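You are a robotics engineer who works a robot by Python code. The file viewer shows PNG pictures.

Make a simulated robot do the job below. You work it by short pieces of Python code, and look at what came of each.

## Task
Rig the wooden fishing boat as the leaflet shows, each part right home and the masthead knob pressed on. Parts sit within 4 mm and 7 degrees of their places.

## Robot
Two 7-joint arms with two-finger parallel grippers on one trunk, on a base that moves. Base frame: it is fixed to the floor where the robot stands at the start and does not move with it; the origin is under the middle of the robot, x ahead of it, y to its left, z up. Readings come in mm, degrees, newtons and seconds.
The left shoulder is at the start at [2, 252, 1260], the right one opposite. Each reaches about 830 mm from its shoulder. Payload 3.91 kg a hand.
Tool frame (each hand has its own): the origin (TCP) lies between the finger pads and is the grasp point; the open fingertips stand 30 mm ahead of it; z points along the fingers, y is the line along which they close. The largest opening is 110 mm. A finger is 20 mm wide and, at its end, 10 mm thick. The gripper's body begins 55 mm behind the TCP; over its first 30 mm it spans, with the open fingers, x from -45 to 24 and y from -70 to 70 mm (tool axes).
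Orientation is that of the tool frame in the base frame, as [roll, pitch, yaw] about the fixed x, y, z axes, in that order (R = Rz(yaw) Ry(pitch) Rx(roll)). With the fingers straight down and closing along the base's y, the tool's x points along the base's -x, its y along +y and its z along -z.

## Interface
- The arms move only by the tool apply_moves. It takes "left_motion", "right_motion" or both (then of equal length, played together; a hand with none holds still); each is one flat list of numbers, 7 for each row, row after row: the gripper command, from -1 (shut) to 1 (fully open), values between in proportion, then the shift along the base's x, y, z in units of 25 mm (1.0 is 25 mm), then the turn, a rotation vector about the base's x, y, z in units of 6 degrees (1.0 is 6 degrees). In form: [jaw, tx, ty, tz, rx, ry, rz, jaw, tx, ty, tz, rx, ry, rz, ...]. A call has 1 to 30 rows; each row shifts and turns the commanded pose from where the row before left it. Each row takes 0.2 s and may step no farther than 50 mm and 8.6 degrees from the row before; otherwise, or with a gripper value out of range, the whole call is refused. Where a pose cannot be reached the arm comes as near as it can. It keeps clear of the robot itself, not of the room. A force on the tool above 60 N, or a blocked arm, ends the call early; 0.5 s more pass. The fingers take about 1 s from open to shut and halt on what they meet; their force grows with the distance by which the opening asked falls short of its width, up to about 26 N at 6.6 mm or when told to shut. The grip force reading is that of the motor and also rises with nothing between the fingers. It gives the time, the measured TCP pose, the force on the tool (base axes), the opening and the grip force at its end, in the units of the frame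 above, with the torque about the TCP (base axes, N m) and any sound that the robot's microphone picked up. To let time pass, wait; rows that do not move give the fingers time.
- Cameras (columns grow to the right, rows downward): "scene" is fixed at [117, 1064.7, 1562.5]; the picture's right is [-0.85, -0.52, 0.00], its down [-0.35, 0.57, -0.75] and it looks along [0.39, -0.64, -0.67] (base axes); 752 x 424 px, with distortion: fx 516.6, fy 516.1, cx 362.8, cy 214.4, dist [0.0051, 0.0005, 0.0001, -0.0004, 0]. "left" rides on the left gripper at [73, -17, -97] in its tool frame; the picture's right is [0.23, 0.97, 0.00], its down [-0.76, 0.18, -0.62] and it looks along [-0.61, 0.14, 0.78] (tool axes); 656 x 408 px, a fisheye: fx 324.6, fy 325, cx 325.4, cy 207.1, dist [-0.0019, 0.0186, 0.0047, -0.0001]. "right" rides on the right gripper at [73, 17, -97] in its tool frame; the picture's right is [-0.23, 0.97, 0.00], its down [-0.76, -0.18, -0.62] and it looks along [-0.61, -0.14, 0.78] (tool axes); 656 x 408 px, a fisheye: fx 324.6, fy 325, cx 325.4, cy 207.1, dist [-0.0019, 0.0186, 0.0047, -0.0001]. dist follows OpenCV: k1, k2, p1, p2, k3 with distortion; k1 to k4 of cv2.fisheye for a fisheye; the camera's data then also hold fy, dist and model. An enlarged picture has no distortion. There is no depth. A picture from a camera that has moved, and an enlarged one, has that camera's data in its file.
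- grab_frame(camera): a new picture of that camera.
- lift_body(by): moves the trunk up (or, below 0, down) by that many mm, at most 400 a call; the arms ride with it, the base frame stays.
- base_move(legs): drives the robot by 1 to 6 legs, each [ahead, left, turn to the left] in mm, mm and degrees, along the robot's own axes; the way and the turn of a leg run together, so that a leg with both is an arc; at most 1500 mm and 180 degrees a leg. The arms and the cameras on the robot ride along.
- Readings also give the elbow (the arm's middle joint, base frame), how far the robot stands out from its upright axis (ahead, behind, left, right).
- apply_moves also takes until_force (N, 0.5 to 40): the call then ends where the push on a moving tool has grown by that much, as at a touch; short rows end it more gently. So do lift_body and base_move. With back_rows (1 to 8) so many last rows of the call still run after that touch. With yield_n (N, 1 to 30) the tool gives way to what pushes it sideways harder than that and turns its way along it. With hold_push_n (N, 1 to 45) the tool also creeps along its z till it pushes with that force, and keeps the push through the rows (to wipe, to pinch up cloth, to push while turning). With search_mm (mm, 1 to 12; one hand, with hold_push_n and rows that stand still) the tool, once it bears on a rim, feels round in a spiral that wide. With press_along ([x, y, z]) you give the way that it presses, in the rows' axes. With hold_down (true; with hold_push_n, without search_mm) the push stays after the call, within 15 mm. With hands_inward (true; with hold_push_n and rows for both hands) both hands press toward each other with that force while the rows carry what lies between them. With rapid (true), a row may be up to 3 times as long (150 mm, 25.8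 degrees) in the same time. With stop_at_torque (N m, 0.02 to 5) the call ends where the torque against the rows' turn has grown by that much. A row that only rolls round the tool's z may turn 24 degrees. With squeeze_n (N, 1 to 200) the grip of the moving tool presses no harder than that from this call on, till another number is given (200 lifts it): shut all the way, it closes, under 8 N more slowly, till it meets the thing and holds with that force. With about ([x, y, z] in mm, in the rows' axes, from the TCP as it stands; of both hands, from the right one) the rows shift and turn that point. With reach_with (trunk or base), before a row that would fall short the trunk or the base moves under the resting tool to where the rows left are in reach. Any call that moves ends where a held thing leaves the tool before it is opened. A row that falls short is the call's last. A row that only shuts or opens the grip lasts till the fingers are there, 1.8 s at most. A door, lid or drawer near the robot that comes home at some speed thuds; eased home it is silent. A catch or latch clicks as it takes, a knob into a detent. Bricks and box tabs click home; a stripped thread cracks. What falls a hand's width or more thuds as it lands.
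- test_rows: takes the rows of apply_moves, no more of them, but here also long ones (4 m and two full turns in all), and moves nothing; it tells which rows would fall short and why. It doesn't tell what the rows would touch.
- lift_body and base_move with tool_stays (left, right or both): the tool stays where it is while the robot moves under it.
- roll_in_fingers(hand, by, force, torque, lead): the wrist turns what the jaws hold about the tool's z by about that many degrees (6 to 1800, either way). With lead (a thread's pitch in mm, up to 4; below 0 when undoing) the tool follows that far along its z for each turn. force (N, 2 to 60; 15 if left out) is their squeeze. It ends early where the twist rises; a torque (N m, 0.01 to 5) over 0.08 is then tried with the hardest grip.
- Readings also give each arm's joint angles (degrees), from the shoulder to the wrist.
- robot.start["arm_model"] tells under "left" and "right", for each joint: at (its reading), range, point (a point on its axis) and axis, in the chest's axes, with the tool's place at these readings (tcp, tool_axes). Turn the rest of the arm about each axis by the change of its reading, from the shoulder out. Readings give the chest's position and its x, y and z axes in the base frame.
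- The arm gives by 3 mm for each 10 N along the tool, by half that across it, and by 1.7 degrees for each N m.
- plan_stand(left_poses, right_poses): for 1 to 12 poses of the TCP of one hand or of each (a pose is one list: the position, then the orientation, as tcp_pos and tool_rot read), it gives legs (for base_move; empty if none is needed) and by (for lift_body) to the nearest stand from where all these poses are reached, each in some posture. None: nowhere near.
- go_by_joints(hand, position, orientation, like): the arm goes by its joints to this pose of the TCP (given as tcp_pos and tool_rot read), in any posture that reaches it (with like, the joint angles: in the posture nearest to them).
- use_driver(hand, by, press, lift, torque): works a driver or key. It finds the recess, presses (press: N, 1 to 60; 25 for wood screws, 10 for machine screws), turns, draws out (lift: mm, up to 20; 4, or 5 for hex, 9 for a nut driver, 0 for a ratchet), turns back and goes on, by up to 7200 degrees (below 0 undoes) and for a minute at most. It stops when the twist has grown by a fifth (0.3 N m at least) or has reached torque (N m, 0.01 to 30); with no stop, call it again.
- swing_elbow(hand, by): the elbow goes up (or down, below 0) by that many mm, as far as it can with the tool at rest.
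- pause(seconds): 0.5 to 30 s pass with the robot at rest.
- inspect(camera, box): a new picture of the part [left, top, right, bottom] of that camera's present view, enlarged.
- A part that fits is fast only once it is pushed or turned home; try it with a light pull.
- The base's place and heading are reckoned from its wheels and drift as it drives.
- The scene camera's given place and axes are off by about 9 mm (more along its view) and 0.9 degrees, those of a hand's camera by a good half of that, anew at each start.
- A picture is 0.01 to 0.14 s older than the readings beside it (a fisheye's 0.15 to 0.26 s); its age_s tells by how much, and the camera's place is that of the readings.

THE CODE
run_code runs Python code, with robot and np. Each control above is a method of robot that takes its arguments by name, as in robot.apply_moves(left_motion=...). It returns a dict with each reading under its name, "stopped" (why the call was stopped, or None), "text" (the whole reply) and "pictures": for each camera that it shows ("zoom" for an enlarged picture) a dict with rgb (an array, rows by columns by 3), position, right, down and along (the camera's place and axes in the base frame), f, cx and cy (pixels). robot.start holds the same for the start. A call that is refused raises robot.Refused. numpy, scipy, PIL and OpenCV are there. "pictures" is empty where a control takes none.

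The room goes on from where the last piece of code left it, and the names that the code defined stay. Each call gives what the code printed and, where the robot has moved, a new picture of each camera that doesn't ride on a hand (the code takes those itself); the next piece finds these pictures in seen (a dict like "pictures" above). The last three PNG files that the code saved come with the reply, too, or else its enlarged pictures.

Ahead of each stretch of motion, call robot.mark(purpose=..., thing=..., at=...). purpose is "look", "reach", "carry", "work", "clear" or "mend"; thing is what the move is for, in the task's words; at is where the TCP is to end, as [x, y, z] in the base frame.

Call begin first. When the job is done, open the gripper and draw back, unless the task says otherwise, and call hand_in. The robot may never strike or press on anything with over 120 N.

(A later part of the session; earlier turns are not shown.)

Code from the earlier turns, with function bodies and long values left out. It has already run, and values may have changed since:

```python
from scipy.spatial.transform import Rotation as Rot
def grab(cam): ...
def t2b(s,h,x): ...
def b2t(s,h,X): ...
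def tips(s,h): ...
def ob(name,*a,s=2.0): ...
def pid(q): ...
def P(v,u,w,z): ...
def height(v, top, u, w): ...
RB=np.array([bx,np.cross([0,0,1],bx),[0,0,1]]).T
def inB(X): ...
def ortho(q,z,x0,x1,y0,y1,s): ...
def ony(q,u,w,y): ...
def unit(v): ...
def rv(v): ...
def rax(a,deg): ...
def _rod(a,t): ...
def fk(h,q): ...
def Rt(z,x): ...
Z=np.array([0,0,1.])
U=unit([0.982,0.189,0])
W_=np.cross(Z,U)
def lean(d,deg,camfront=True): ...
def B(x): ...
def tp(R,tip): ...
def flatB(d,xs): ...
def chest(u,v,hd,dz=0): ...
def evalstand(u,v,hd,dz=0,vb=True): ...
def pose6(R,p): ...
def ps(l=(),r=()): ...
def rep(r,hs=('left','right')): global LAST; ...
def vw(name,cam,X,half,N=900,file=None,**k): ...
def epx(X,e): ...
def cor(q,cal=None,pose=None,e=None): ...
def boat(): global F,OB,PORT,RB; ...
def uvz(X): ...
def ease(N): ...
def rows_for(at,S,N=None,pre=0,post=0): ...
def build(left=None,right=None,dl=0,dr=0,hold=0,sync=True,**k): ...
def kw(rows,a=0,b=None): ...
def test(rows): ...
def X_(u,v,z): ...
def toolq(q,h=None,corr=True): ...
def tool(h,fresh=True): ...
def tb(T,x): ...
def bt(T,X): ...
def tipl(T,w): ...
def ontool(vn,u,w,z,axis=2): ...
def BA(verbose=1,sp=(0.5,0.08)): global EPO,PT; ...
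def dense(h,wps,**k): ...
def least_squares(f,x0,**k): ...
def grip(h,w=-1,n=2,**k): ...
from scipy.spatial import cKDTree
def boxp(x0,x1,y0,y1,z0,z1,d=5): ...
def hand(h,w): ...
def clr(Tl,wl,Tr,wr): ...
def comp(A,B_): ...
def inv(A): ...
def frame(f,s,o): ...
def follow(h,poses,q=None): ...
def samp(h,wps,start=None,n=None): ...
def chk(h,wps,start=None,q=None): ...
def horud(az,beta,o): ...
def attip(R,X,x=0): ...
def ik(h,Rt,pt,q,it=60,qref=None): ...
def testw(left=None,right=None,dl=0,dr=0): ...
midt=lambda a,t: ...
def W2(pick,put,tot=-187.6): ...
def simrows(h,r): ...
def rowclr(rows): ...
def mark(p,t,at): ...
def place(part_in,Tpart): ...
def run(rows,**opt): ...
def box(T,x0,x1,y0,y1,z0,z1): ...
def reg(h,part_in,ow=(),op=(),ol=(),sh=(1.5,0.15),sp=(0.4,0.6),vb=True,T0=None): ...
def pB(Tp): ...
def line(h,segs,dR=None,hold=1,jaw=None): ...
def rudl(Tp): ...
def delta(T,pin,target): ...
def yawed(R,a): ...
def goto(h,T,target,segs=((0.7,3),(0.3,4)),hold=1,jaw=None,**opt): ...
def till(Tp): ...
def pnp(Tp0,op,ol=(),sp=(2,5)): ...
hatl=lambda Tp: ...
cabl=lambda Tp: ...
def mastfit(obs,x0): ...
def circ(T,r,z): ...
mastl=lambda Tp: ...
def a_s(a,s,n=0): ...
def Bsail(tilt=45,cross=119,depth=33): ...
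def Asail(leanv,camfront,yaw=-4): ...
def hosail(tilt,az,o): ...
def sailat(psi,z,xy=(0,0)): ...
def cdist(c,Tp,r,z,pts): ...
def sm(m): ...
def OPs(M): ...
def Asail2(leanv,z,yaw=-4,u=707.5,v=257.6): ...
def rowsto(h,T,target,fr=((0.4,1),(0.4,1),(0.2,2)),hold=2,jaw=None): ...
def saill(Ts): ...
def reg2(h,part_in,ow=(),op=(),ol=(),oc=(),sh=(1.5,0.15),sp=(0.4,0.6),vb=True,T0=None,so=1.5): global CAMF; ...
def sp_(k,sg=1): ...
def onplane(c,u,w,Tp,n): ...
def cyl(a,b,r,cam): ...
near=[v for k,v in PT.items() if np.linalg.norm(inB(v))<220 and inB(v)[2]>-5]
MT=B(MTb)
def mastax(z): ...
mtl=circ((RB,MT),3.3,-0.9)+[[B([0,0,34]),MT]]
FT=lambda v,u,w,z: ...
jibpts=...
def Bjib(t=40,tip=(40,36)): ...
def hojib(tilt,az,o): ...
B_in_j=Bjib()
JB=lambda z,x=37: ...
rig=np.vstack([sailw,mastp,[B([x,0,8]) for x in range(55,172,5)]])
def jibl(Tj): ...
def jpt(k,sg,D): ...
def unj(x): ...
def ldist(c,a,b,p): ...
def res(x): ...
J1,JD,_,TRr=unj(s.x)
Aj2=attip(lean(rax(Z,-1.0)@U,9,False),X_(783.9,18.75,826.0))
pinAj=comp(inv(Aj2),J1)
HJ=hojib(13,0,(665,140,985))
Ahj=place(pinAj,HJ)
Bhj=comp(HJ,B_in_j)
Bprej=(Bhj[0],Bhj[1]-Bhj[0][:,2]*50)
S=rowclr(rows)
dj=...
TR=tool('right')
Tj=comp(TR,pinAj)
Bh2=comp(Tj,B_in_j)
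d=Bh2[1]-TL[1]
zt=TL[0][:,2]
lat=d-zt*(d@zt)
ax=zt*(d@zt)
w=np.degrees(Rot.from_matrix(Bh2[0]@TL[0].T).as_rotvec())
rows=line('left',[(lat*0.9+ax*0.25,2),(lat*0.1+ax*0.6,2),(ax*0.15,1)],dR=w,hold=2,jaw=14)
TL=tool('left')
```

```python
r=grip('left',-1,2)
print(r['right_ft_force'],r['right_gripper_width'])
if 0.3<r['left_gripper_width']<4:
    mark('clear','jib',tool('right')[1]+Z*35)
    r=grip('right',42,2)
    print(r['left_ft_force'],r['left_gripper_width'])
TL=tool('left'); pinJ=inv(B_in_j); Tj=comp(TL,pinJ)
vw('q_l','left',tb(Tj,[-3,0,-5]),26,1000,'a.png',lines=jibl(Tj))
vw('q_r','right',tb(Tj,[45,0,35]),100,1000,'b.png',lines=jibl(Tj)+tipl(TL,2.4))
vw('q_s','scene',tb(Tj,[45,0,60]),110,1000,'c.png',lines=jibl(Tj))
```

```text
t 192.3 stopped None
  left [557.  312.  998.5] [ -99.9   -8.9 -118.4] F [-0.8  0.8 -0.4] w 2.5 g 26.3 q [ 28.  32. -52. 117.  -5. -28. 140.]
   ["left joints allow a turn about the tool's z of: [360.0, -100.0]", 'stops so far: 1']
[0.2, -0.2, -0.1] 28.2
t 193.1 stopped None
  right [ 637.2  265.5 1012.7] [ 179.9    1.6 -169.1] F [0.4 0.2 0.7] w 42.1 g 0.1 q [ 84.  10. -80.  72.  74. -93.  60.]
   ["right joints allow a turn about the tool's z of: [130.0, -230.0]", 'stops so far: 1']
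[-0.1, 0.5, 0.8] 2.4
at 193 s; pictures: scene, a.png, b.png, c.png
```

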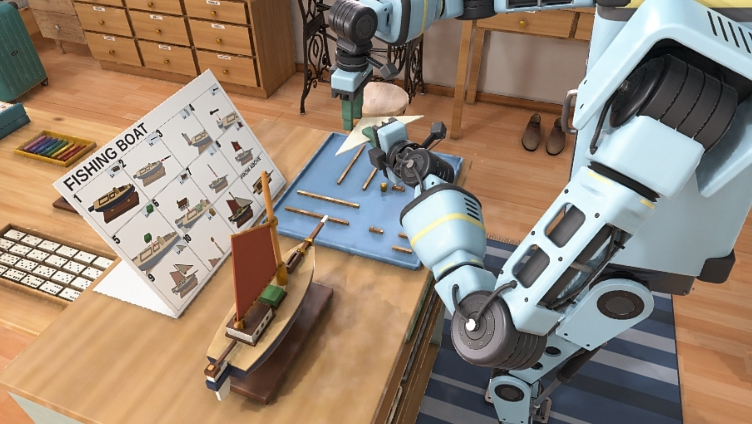

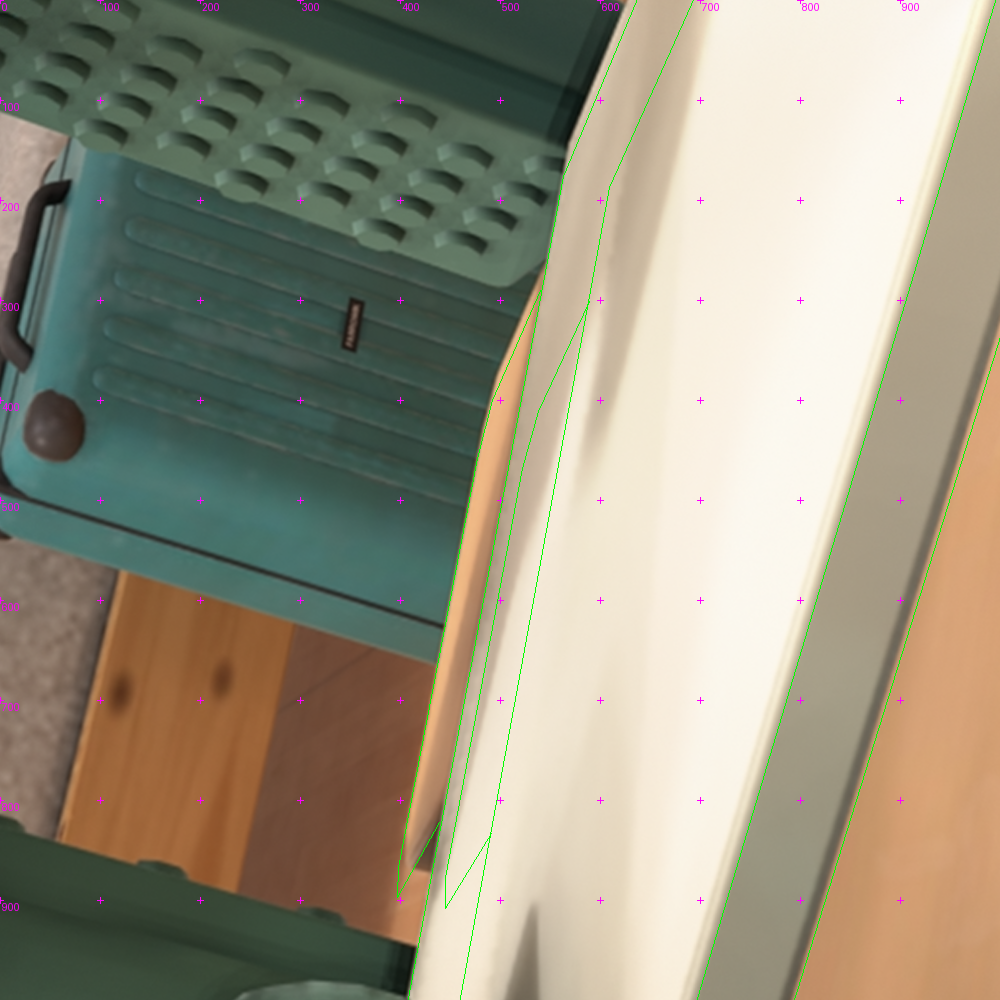

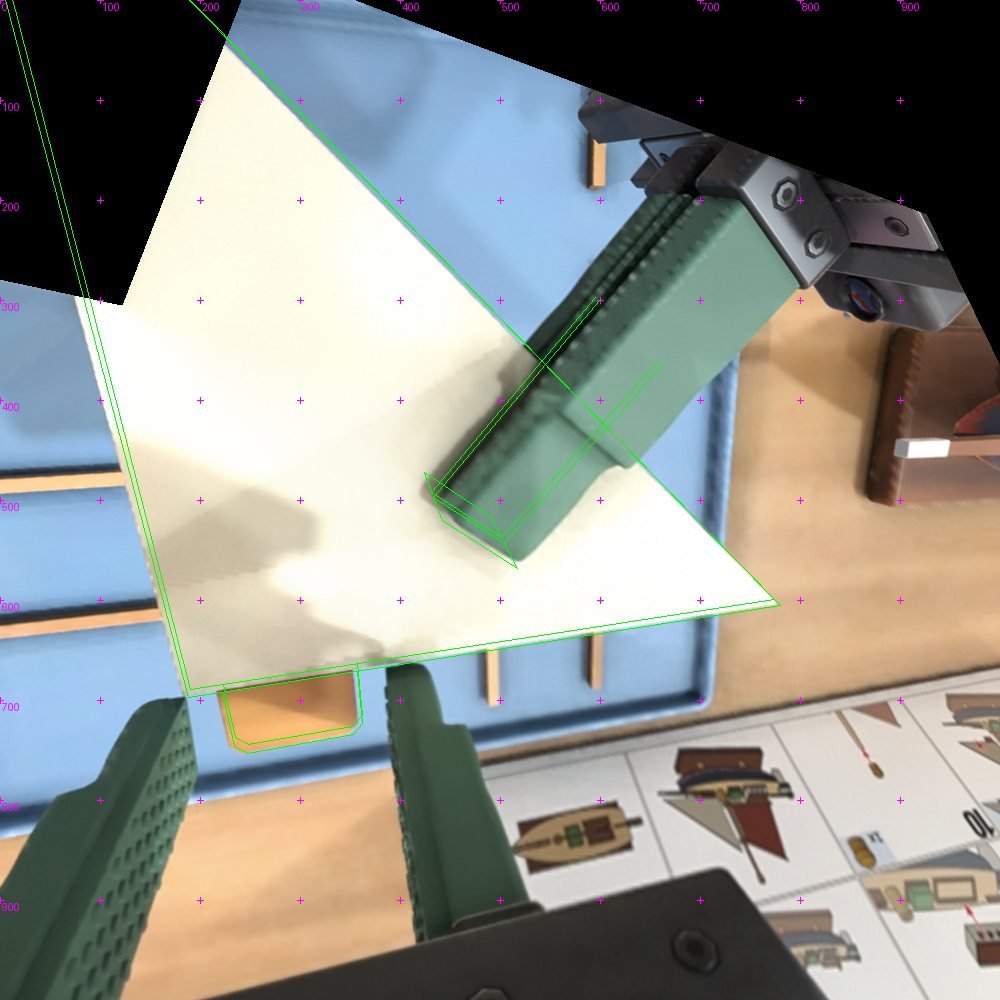

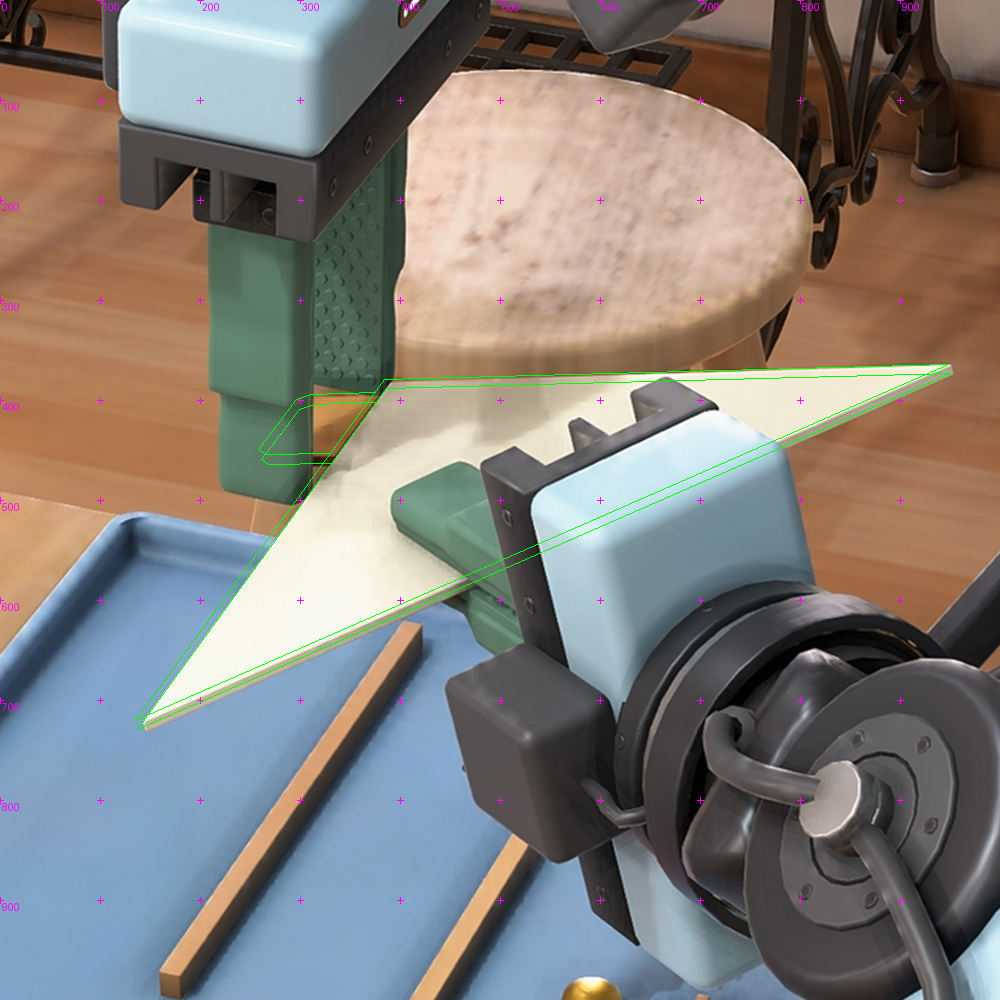

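```python
jq=lambda k,sg=-1: jpt(k,sg,JD)
op=[('q_l',568,143,jq('C')),('q_l',497,372,jq('a1')),('q_l',407,868,jq('f1')),('q_r',181,697,jq('C')),('q_r',774,605,jq('T')),('q_r',217,690,jq('ra')),('q_r',352,671,jq('rf')),('q_s',952,367,jq('H')),('q_s',143,724,jq('T')),('q_s',386,381,jq('C'))]
ol=[('q_r',76,298,jq('C'),jq('H')),('q_r',225,45,jq('T'),jq('H')),('q_l',697,998,jq('T'),jq('H')),('q_l',995,10,jq('T'),jq('H')),('q_l',794,998,jq('T',1),jq('H',1)),('q_l',998,340,jq('T',1),jq('H',1)),('q_l',412,990,jq('C'),jq('T')),('q_l',443,620,jq('a2'),jq('f2')),('q_l',625,3,jq('C'),jq('H'))]
TLr,pinJ,Tj=reg2('left',inv(B_in_j),op=op,ol=ol,sp=(2,1),so=2,sh=(1.5,0.2))
print('tab end in tool',tb(pinJ,[0,0,-19.7]))
TL=tool('left'); TR=tool('right')
Tpre=place(pinJ,JB(43.5,36.95)); Tapp=place(pinJ,JB(66,66))
mid=(Rt(U*0.85-Z*0.52,-Z),X_(600,290,1060))
RP=(lean(U,0,False),X_(560,-120,1060))
rows=build(left=[(TL[0],TL[1]-TL[0][:,2]*30+Z*8,0),(mid[0],mid[1],0),(Tapp[0],Tapp[1],0),(Tpre[0],Tpre[1],0,16)],right=[(TR[0],TR[1]+Z*35+U*6,42),(TR[0],TR[1]+Z*48-W_*70,42),(RP[0],RP[1],42)],dl=2,hold=2)
rows['left'][:,0]=-1
test(rows); S=rowclr(rows)
JW=[tb(comp(b[:2],pinJ),jibpts) for b in S['left']]
print('right-jib',[round(cKDTree(tb(a[:2],hand('right',a[2]))).query(j)[0].min()) for a,j in zip(S['right'],JW)])
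print('jib-rig',[round(cKDTree(j).query(rig)[0].min()) for j in JW])
print('left-rig',[round(cKDTree(tb(s[:2],hand('left',s[2]))).query(rig)[0].min()) for s in S['left']])
print('jib lowest',[round(j[:,2].min()) for j in JW]); print('jib max u',[round((j@U).max()) for j in JW])
print('left lowest',[round(tb(s[:2],hand('left',s[2]))[:,2].min()) for s in S['left']])
print([np.round(uvz(s[1])).tolist() for s in S['left']])
```

```text
hand corr [-0.18  0.44 -1.22 -0.   -0.    0.04] in-hand corr [-1.66 -0.06  0.59 -0.07  0.03  0.16] other [-0.51  0.07 -0.38] 
res px [0, 0, -1, 1, -4, -2, 2, 0, 0, -2, -1, 2, 0, -1, 0, 0, -2, -1, 3, 0, 0, 0, -2, 3, -1, -1, -1, 2, -2]
tab end in tool [-3.51 -0.08 99.  ]
38 rows: every row is in reach
hand clearance [32, 48, 74, 106, 138, 164, 188, 211, 236, 256, 262, 262, 263, 265, 270, 273, 275, 278, 281, 285, 288, 291, 294, 297, 300, 304, 301, 296, 291, 287, 284, 283, 287, 295, 304, 307, 307, 307]
right-jib [8, 27, 34, 56, 93, 130, 167, 205, 241, 274, 295, 310, 324, 334, 340, 343, 343, 342, 341, 341, 342, 343, 345, 348, 352, 358, 364, 372, 381, 391, 403, 415, 429, 443, 455, 458, 458, 458]
jib-rig [125, 125, 120, 117, 121, 129, 139, 149, 156, 158, 156, 150, 139, 125, 113, 101, 90, 79, 68, 59, 49, 41, 34, 33, 29, 26, 24, 24, 26, 28, 32, 34, 30, 19, 10, 7, 7, 7]
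left-rig [103, 103, 105, 105, 107, 105, 107, 112, 121, 132, 141, 145, 140, 137, 134, 131, 127, 122, 116, 112, 108, 104, 100, 96, 94, 93, 90, 89, 88, 87, 87, 86, 81, 74, 67, 65, 65, 65]
jib lowest [982, 982, 987, 991, 990, 987, 984, 980, 978, 976, 974, 970, 967, 966, 966, 968, 973, 976, 971, 967, 963, 959, 955, 952, 950, 949, 949, 950, 952, 955, 958, 960, 958, 953, 945, 943, 943, 943]
jib max u [681, 681, 673, 664, 661, 663, 665, 667, 669, 671, 674, 677, 679, 682, 685, 685, 684, 681, 679, 676, 675, 677, 677, 676, 675, 672, 668, 664, 658, 652, 646, 640, 639, 640, 640, 640, 640, 640]
left lowest [933, 933, 938, 950, 963, 970, 977, 985, 993, 1003, 1013, 1014, 1014, 1014, 1016, 1021, 1024, 1029, 1027, 1024, 1022, 1021, 1020, 1019, 1019, 1018, 1016, 1015, 1014, 1013, 1013, 1012, 1007, 1001, 993, 991, 991, 991]
[[606.0, 202.0, 999.0], [606.0, 202.0, 999.0], [598.0, 209.0, 1004.0], [589.0, 220.0, 1011.0], [586.0, 228.0, 1017.0], [586.0, 234.0, 1021.0], [588.0, 240.0, 1025.0], [589.0, 245.0, 1029.0], [591.0, 251.0, 1033.0], [592.0, 257.0, 1037.0], [593.0, 262.0, 1041.0], [595.0, 268.0, 1045.0], [596.0, 274.0, 1049.0], [597.0, 279.0, 1052.0], [599.0, 285.0, 1056.0], [600.0, 291.0, 1058.0], [602.0, 298.0, 1059.0], [605.0, 306.0, 1058.0], [607.0, 314.0, 1057.0], [609.0, 321.0, 1056.0], [611.0, 329.0, 1055.0], [613.0, 337.0, 1054.0], [615.0, 344.0, 1053.0], [618.0, 352.0, 1052.0], [620.0, 360.0, 1051.0], [622.0, 367.0, 1050.0], [624.0, 375.0, 1049.0], [626.0, 383.0, 1048.0], [628.0, 390.0, 1047.0], [631.0, 398.0, 1046.0], [633.0, 406.0, 1045.0], [635.0, 414.0, 1042.0], [636.0, 424.0, 1037.0], [637.0, 435.0, 1030.0], [637.0, 444.0, 1023.0], [637.0, 448.0, 1020.0], [637.0, 448.0, 1020.0], [637.0, 448.0, 1020.0]]
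at 193 s; pictures: scene
```

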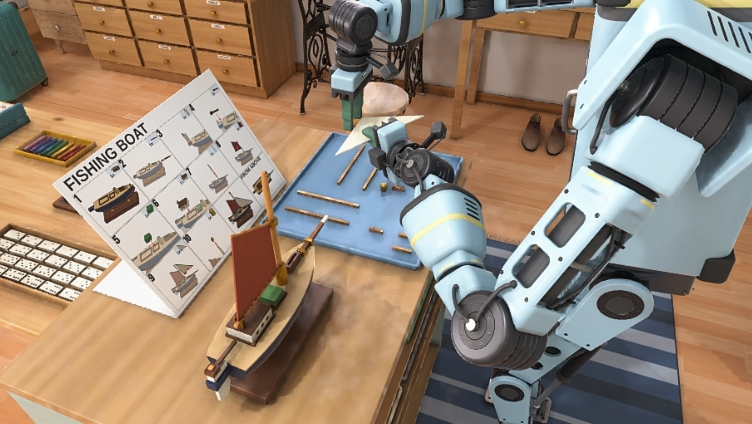

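```python
for zz,xx in (((-0.13,-0.47,-0.86),(-0.9,0.4,-0.1)),((0.25,-0.3,-0.92),(-0.9,0.25,-0.3)),((0.45,-0.2,-0.87),(-0.85,0.2,-0.45))):
    mid=(Rt(X_(*zz),X_(*xx)),X_(605,280,1070))
    rows=build(left=[(TL[0],TL[1]-TL[0][:,2]*14+Z*8,0),(mid[0],mid[1],0),(Tapp[0],Tapp[1],0),(Tpre[0],Tpre[1],0,18)],right=[(TR[0],TR[1]+Z*35+U*6,42),(TR[0],TR[1]+Z*48-W_*70,42),(RP[0],RP[1],42)],dl=2,hold=0,w=8.55)
    rows['left'][:,0]=-1
    test(rows); S=rowclr(rows)
    JW=[tb(comp(b[:2],pinJ),jibpts) for b in S['left']]
    print('right-jib',min(round(cKDTree(tb(a[:2],hand('right',a[2]))).query(j)[0].min()) for a,j in list(zip(S['right'],JW))[1:]))
    print('jib-rig',[round(cKDTree(j).query(rig)[0].min()) for j in JW])
    print('left-rig',min(round(cKDTree(tb(s[:2],hand('left',s[2]))).query(rig)[0].min()) for s in S['left']))
    print('jib lowest',[round(j[:,2].min()) for j in JW])
```

```text
28 rows: every row is in reach
hand clearance [32, 48, 72, 97, 127, 154, 184, 216, 250, 278, 291, 294, 289, 287, 287, 291, 294, 296, 299, 300, 299, 288, 281, 279, 285, 294, 304, 307]
right-jib 27
jib-rig [125, 125, 123, 128, 136, 146, 156, 164, 169, 172, 173, 171, 165, 153, 136, 116, 94, 74, 58, 48, 44, 41, 38, 36, 33, 21, 10, 7]
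left-rig 65
jib lowest [982, 982, 989, 990, 990, 988, 985, 982, 980, 978, 976, 975, 974, 972, 969, 964, 960, 957, 955, 954, 955, 956, 958, 960, 959, 954, 946, 943]
29 rows: every row is in reach
hand clearance [32, 48, 72, 97, 128, 156, 186, 216, 247, 270, 279, 281, 276, 274, 276, 280, 283, 287, 291, 293, 297, 291, 284, 280, 280, 286, 294, 304, 307]
right-jib 27
jib-rig [125, 125, 123, 127, 135, 145, 155, 164, 170, 172, 168, 160, 148, 132, 114, 96, 78, 59, 43, 34, 33, 33, 33, 34, 34, 32, 21, 10, 7]
left-rig 65
jib lowest [982, 982, 988, 989, 987, 983, 979, 975, 972, 970, 968, 967, 966, 965, 963, 959, 956, 953, 952, 951, 952, 953, 955, 958, 960, 959, 954, 946, 943]
29 rows: every row is in reach
hand clearance [32, 48, 72, 98, 128, 157, 182, 209, 238, 261, 269, 271, 270, 269, 271, 276, 279, 284, 288, 291, 296, 291, 285, 280, 280, 285, 293, 304, 307]
right-jib 27
jib-rig [125, 125, 123, 127, 135, 145, 157, 166, 171, 170, 163, 151, 135, 119, 102, 84, 67, 51, 35, 27, 27, 28, 30, 32, 34, 33, 21, 11, 7]
left-rig 65
jib lowest [982, 982, 989, 988, 986, 982, 978, 974, 971, 969, 968, 968, 969, 968, 966, 961, 957, 954, 952, 951, 951, 953, 955, 958, 960, 959, 954, 946, 943]
at 193 s; pictures: scene
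```

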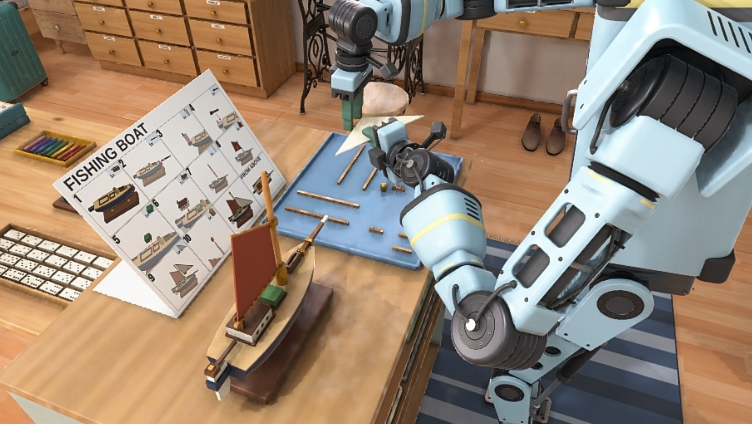

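```python
mid=(Rt(X_(-0.0,-0.42,-0.9),X_(-0.9,0.35,-0.17)),X_(605,280,1070))
Tpre=place(pinJ,JB(44,37.3))
rows=build(left=[(TL[0],TL[1]-TL[0][:,2]*14+Z*8,0),(mid[0],mid[1],0),(Tapp[0],Tapp[1],0),(Tpre[0],Tpre[1],0,18)],right=[(TR[0],TR[1]+Z*35+U*6,42),(TR[0],TR[1]+Z*48-W_*70,42),(RP[0],RP[1],42)],dl=2,hold=2,w=8.55)
rows['left'][:,0]=-1
test(rows)
mark('carry','jib',place(pinJ,JB(18.1,36.95))[1])
r=run(rows)
TL=tool('left'); Tj=comp(TL,pinJ); pB(Tj)
vw('y_l','left',B([45,0,20]),42,1000,'a.png',lines=jibl(Tj),pts=near)
vw('y_s','scene',B([42,0,28]),38,1000,'b.png',lines=jibl(Tj),pts=near)
vw('y_s2','scene',B([70,0,90]),125,1000,'c.png',lines=jibl(Tj),pts=near)
```

```text
30 rows: every row is in reach
t 199.3 stopped None
  left [ 541.9  559.6 1020.6] [179.  -40.1  99.3] F [-0.1  0.2  0.3] w 2.4 g 25.8 q [ 112.   25. -129.   94.   84.  -93.  -26.]
  right [ 574.1  -12.9 1059.3] [-179.9    0.  -169.1] F [-0.1  1.   0.3] w 42.1 g 0.1 q [ 81.  58. -73. 114.  84. -97.  54.]
   ["left joints allow a turn about the tool's z of: [140.0, -200.0]", "right joints allow a turn about the tool's z of: [120.0, -220.0]", 'stops so far: 1']
part in boat: pos [37.56 -0.09 41.82] rot [0.56 0.1  0.  ]
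at 199 s; pictures: scene, a.png, b.png, c.png
```

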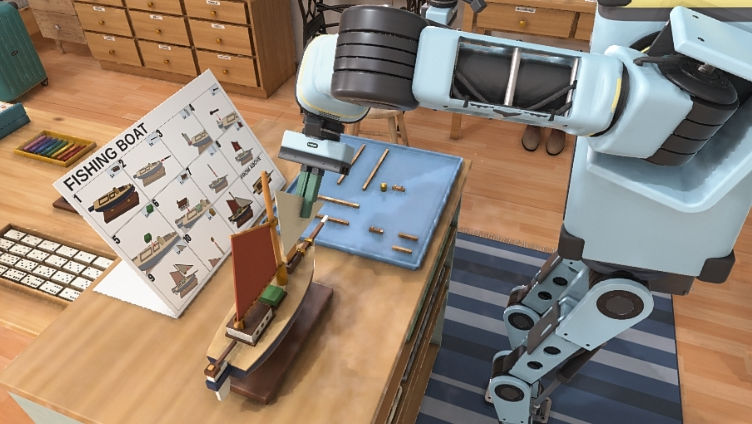

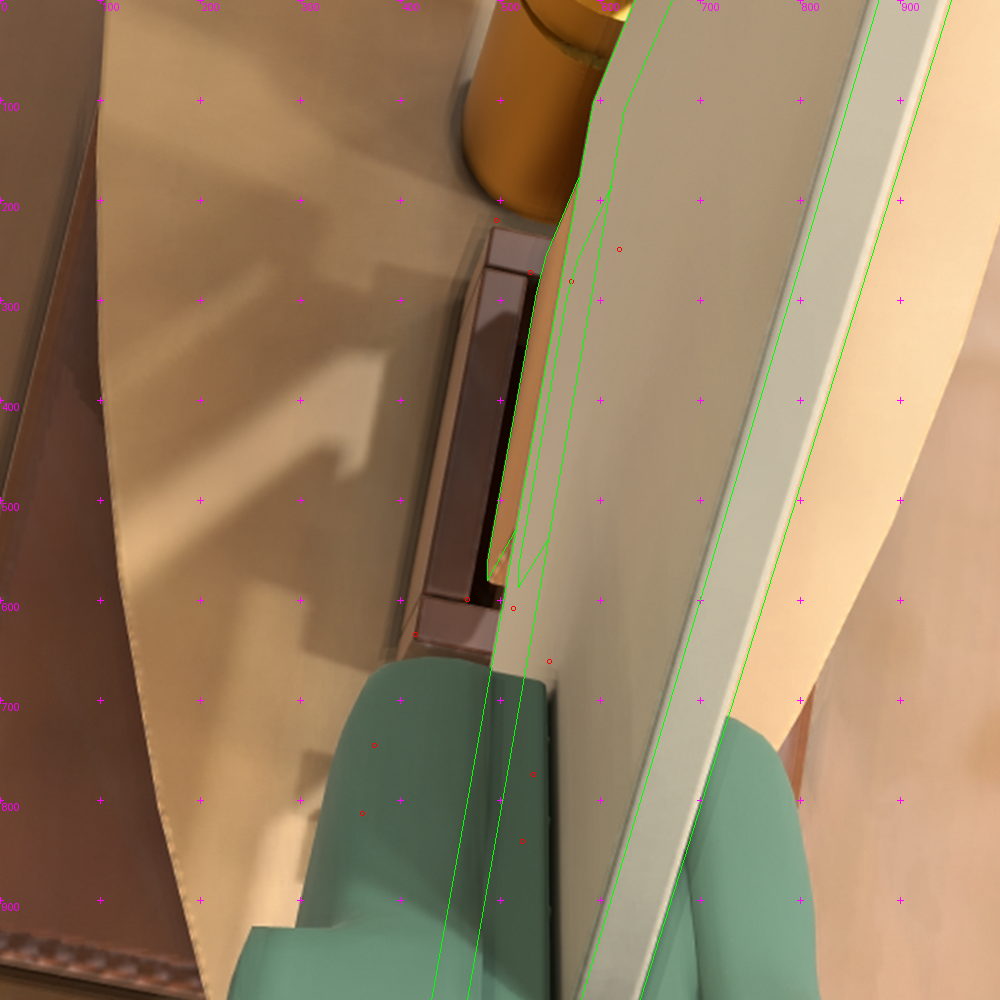

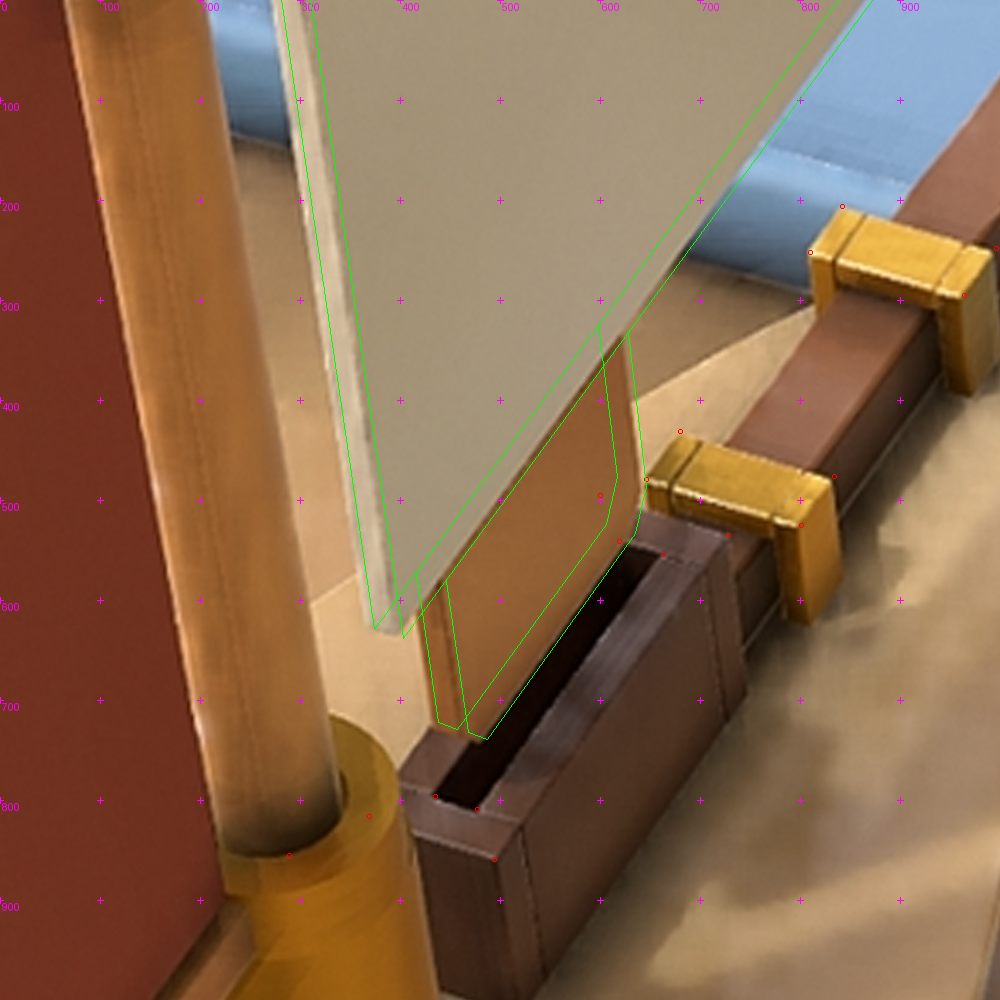

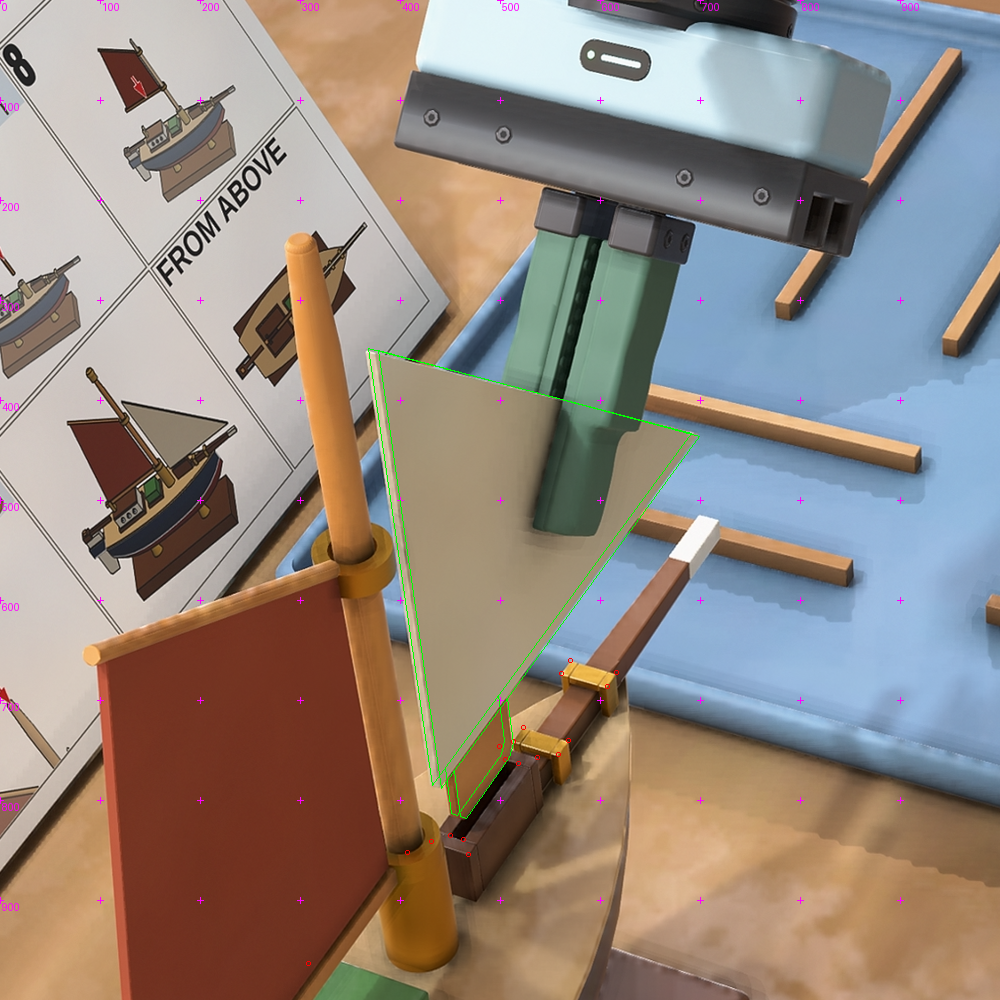

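```python
ow=[('y_l',528,274,'sl3'),('y_l',469,602,'sl2'),('y_l',413,638,'js2'),('y_l',493,228,'js3')]
op=[('y_l',546,254,jq('a1')),('y_l',488,580,jq('f1')),('y_l',593,102,jq('C')),('y_s',400,637,jq('C')),('y_s',445,583,jq('ra')),('y_s',467,731,jq('a1')),('y_s',486,739,jq('a2')),('y_s',633,537,jq('f2')),('y_s',626,337,jq('rf')),('y_s2',373,352,jq('H')),('y_s2',698,436,jq('T'))]
ol=[('y_l',512,425,jq('a2'),jq('f2')),('y_l',491,665,jq('C'),jq('T')),('y_l',582,995,jq('T'),jq('H')),('y_l',878,3,jq('T'),jq('H')),('y_s',436,700,jq('ra',1),jq('a1',1))]
TLr,pinJ2,Tj=reg2('left',pinJ,ow=ow,op=op,ol=ol,sp=(0.3,0.15),sh=(1.5,0.2)); pB(Tj)
print('tab end corners',inB(tb(Tj,jq('a2',0))),inB(tb(Tj,jq('f2',0))))
print('slot',[np.round(inB(PT[k]),2).tolist() for k in ('sl1','sl2','sl3','sl4')])
```

```text
hand corr [ 0.03  0.28  0.41 -0.06  0.07 -0.06] in-hand corr [-0.1  -0.05  0.02 -0.03 -0.04 -0.01] other [0. 0. 0.] 
res px [1, 2, -2, 1, 1, 0, 2, -4, 0, 2, -2, 0, 0, 0, 1, 1, -1, -3, 0, 5, 0, 2, 1, -1, -1, -3, 3, -1, 1, -1, 0, 0, 0, 0, -3]
part in boat: pos [37.23 -0.08 42.2 ] rot [ 0.44  0.02 -0.07]
tab end corners [25.38  0.09 22.48] [49.07  0.06 22.47]
slot [[51.79, 1.97, 18.1], [51.83, -1.88, 18.12], [22.23, -1.67, 18.12], [22.21, 2.01, 18.12]]
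at 199 s; pictures: none, as the robot has not moved
```

```python
rows=line('left',[(RB@[-0.2,0,-8],5),(RB@[0,-0.1,-17.5],7)],hold=2,jaw=0); rows['left'][:,0]=-1
r=run(rows,until_force=3)
TL=tool('left'); Tj=comp(TL,pinJ2); pB(Tj); print(r.get('left_mean force'),r['left_ft_torque'])
vw('z_l','left',B([45,0,20]),42,1000,'a.png',lines=jibl(Tj),pts=near)
vw('z_s','scene',B([42,0,24]),38,1000,'b.png',lines=jibl(JB(18.1,37)),pts=near)
```

```text
t 202.4 stopped stopped in row 13 (left hand): the force on the tool changed by as much as was asked; the commanded pose now lies on the row's line, as far along as the tool got
  left [541.5 559.7 998.4] [179.2 -40.1  99. ] F [-0.8 -0.2 -0.5] w 2.4 g 25.6 q [ 108.   26. -127.   93.   80.  -94.  -25.]
   ["left joints allow a turn about the tool's z of: [140.0, -200.0]", 'stops so far: 1', "stopped in row 13 (left hand): the force on the tool changed by as much as was asked; the commanded pose now lies on the row's line, as far along as the tool got"]
part in boat: pos [37.26  0.61 21.35] rot [ 0.37  0.11 -0.5 ]
None [0.01, 0.0, 0.01]
at 202 s; pictures: scene, a.png, b.png
```

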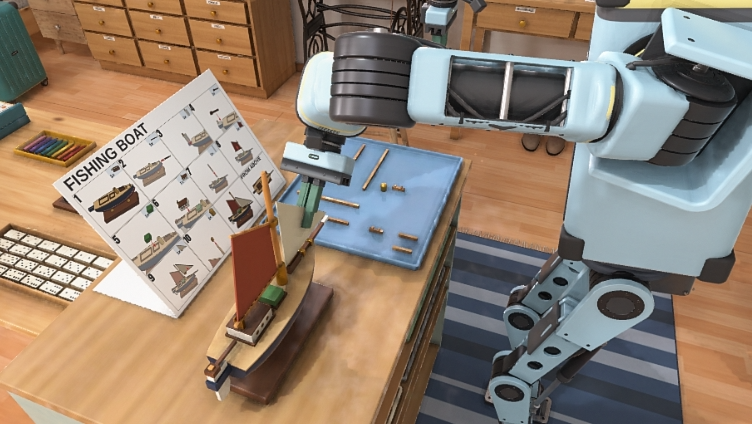

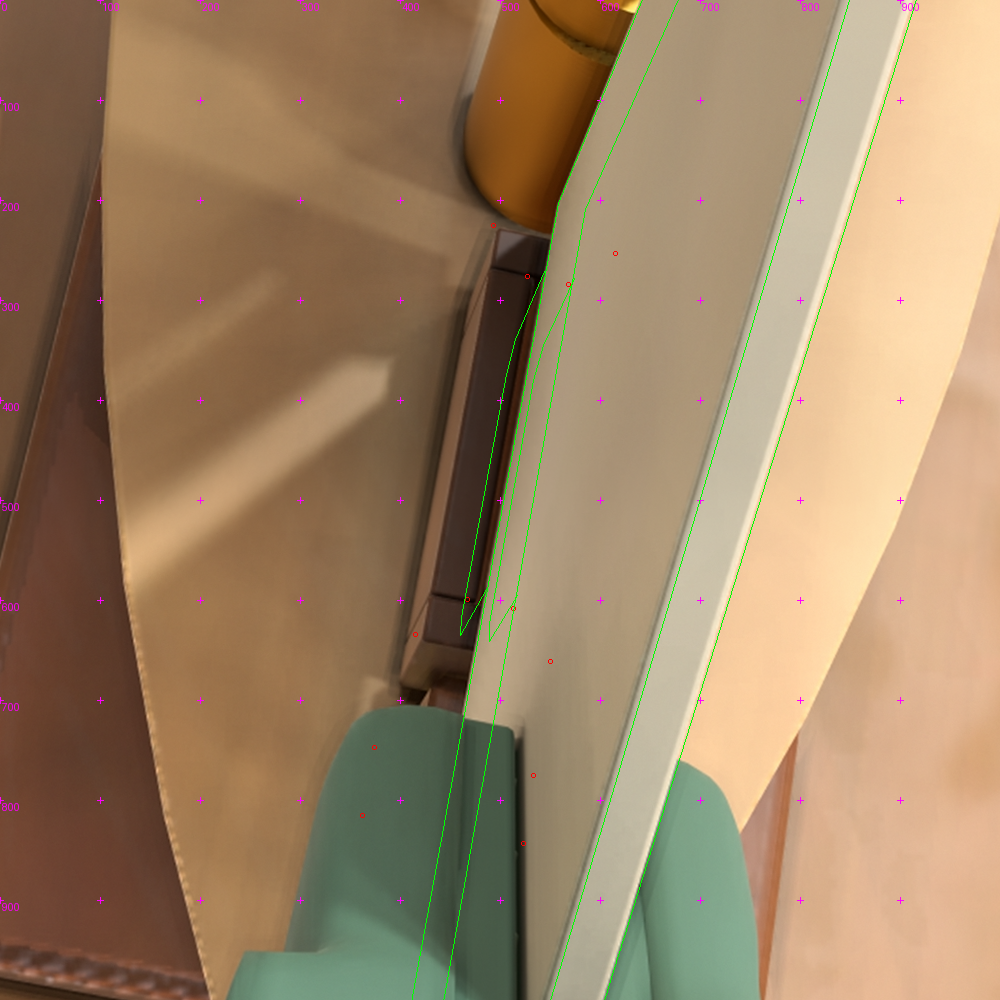

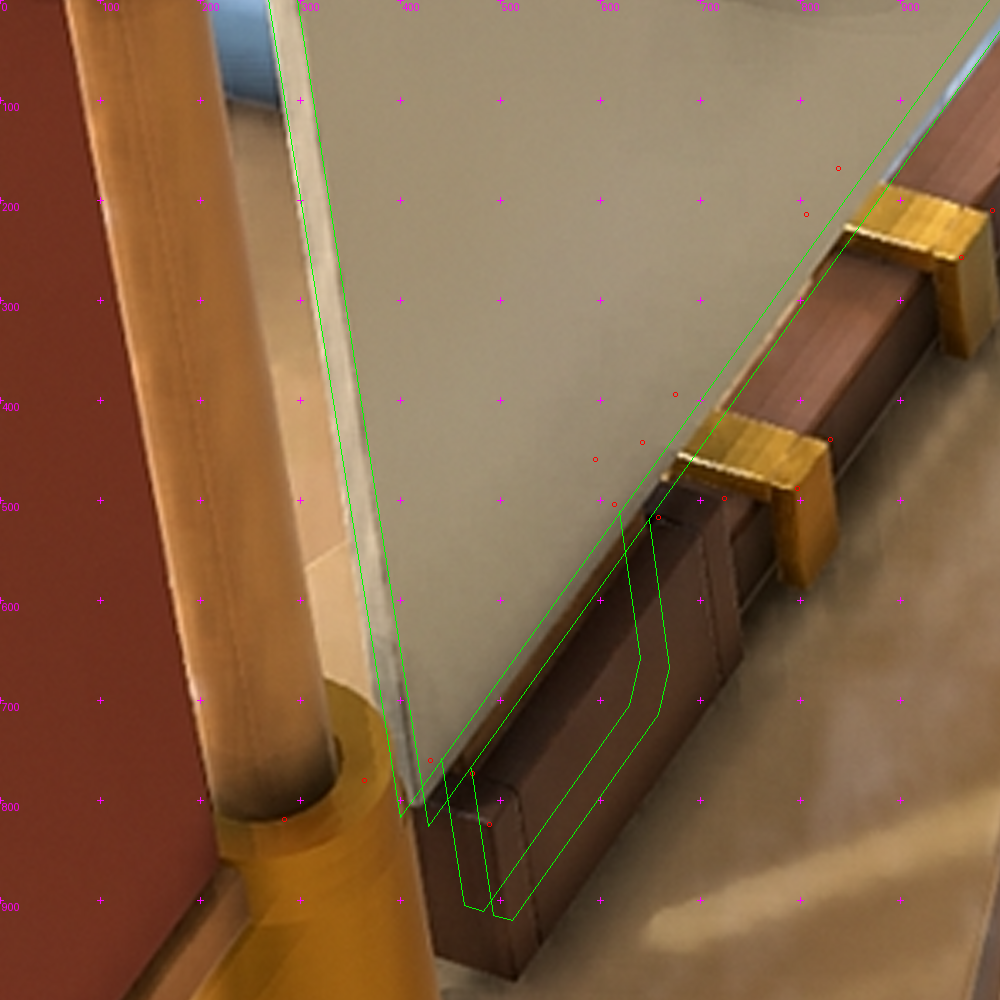

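```python
mark('work','jib',TL[1])
rows=line('left',[(Z*-0.3,1)],hold=4,jaw=0); rows['left'][:,0]=-1
r=run(rows,hold_push_n=4,press_along=[0,0,-1],yield_n=2)
TL=tool('left'); Tj=comp(TL,pinJ2); pB(Tj); print(r.get('left_mean force'),r['left_ft_torque'])
vw('z_s2','scene',B([42,0,24]),38,1000,'a.png',lines=jibl(JB(20.5,37)),pts=near)
vw('z_s3','scene',B([70,0,80]),125,1000,'b.png',lines=jibl(JB(20.5,37)))
KN=X_(600.8,147.2,835.7)
vw('kn_s','scene',KN-Z*3,16,900,'c.png',pts=[KN])
```

```text
t 203.5 stopped None
  left [541.7 559.2 997.9] [179.1 -40.5  99.1] F [ 0.4 -0.4  4.4] w 2.4 g 25.8 q [ 108.   26. -127.   93.   80.  -94.  -25.]
   ["left joints allow a turn about the tool's z of: [140.0, -200.0]", 'stops so far: 1']
part in boat: pos [37.46  0.27 21.29] rot [ 0.55  0.52 -0.44]
[0.27, -0.48, 3.4] [0.17, 0.05, 0.02]
at 204 s; pictures: scene, a.png, b.png, c.png
```

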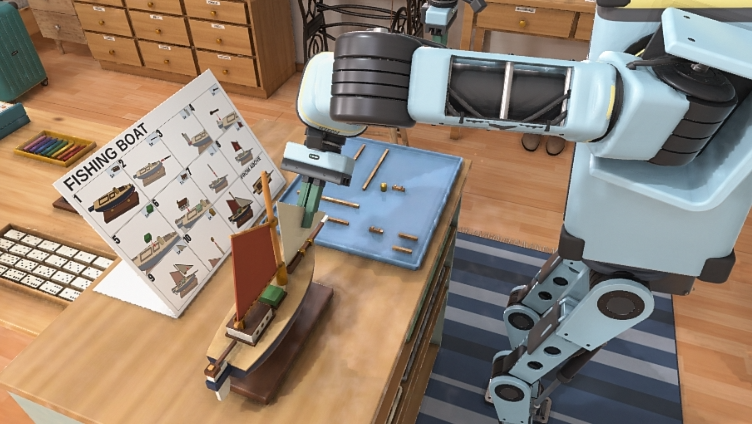

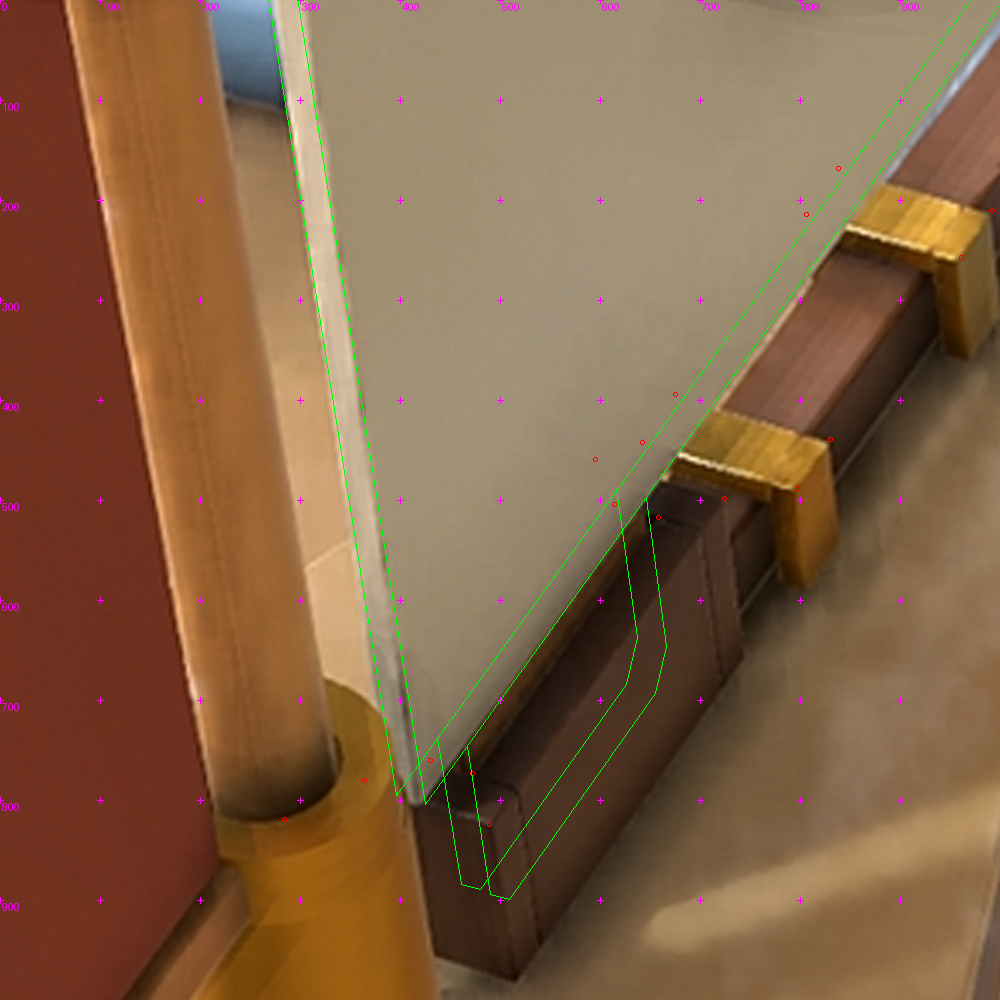

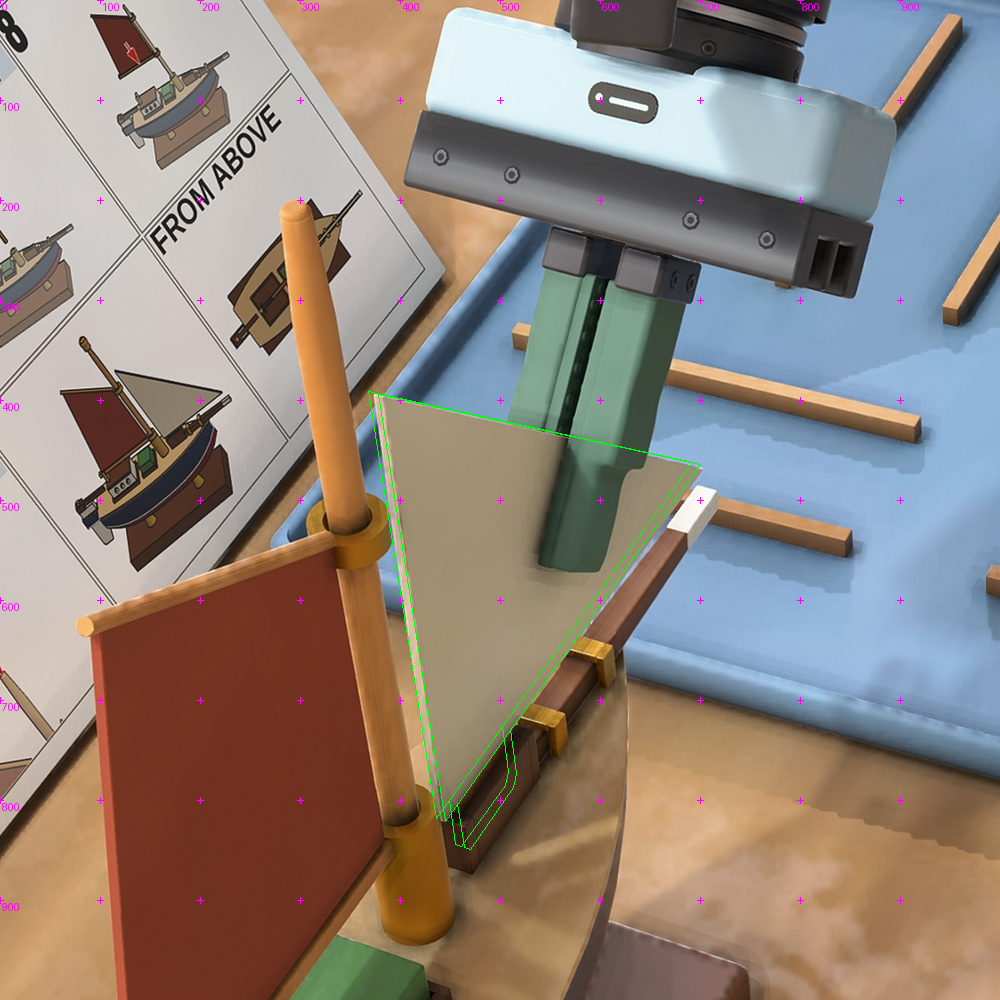

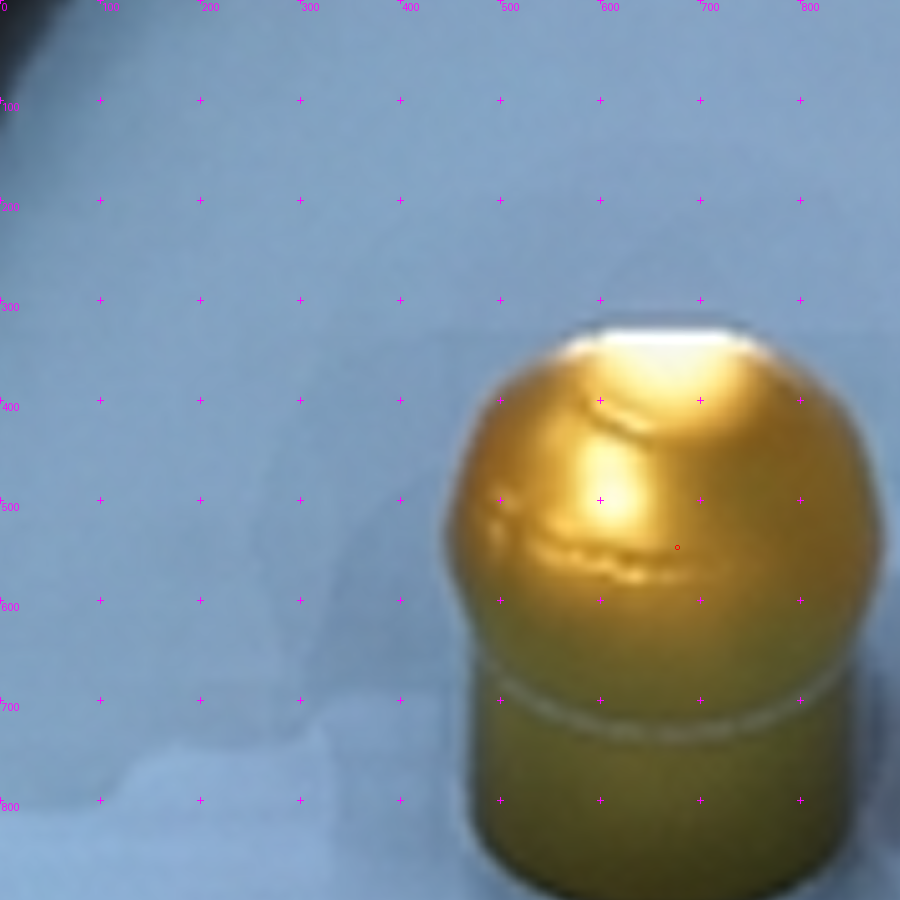

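```python
TL=tool('left'); zt=TL[0][:,2]
mark('clear','jib',TL[1]-zt*60)
rows=line('left',[(-zt*0.5,1),(-zt*0.5,1),(-zt*8,1),(-zt*42,2),(-zt*9,1)],hold=1,jaw=24)
r=run(rows)
vw('a_s3','scene',B([70,0,80]),125,1000,'a.png',lines=jibl(JB(20.5,37))+mtl)
vw('mt_s2','scene',MT-Z*6,16,900,'b.png',lines=mtl)
JH_=JB(20.5,37); rig=np.vstack([rig,tb(JH_,jibpts)])
Rk=lean(U,20,False); Kg=attip(Rk,KN+Rk[:,2]*5); Kpre=(Rk,Kg[1]-Rk[:,2]*24); Kup=(Rk,Kg[1]-Rk[:,2]*80)
Kin=comp(inv(Kg),(np.eye(3),KN))
Ktop=place(Kin,(np.eye(3),MT+Z*20))
testw(left=[Kup,Kg,(Rk,Kg[1]+Z*100),(Rk,Ktop[1]+Z*10-U*40-W_*60),Ktop,(Rk,Ktop[1]-Z*20)])
```

```text
t 205.3 stopped None
  left [ 546.5  520.4 1042.9] [178.8 -40.2  99.2] F [-0.2  0.6 -0.4] w 24.3 g 0.0 q [ 111.   22. -122.   94.   84.  -99.  -24.]
   ["left joints allow a turn about the tool's z of: [140.0, -200.0]", 'stops so far: 1']
every row is in reach
at 205 s; pictures: scene, a.png, b.png
```

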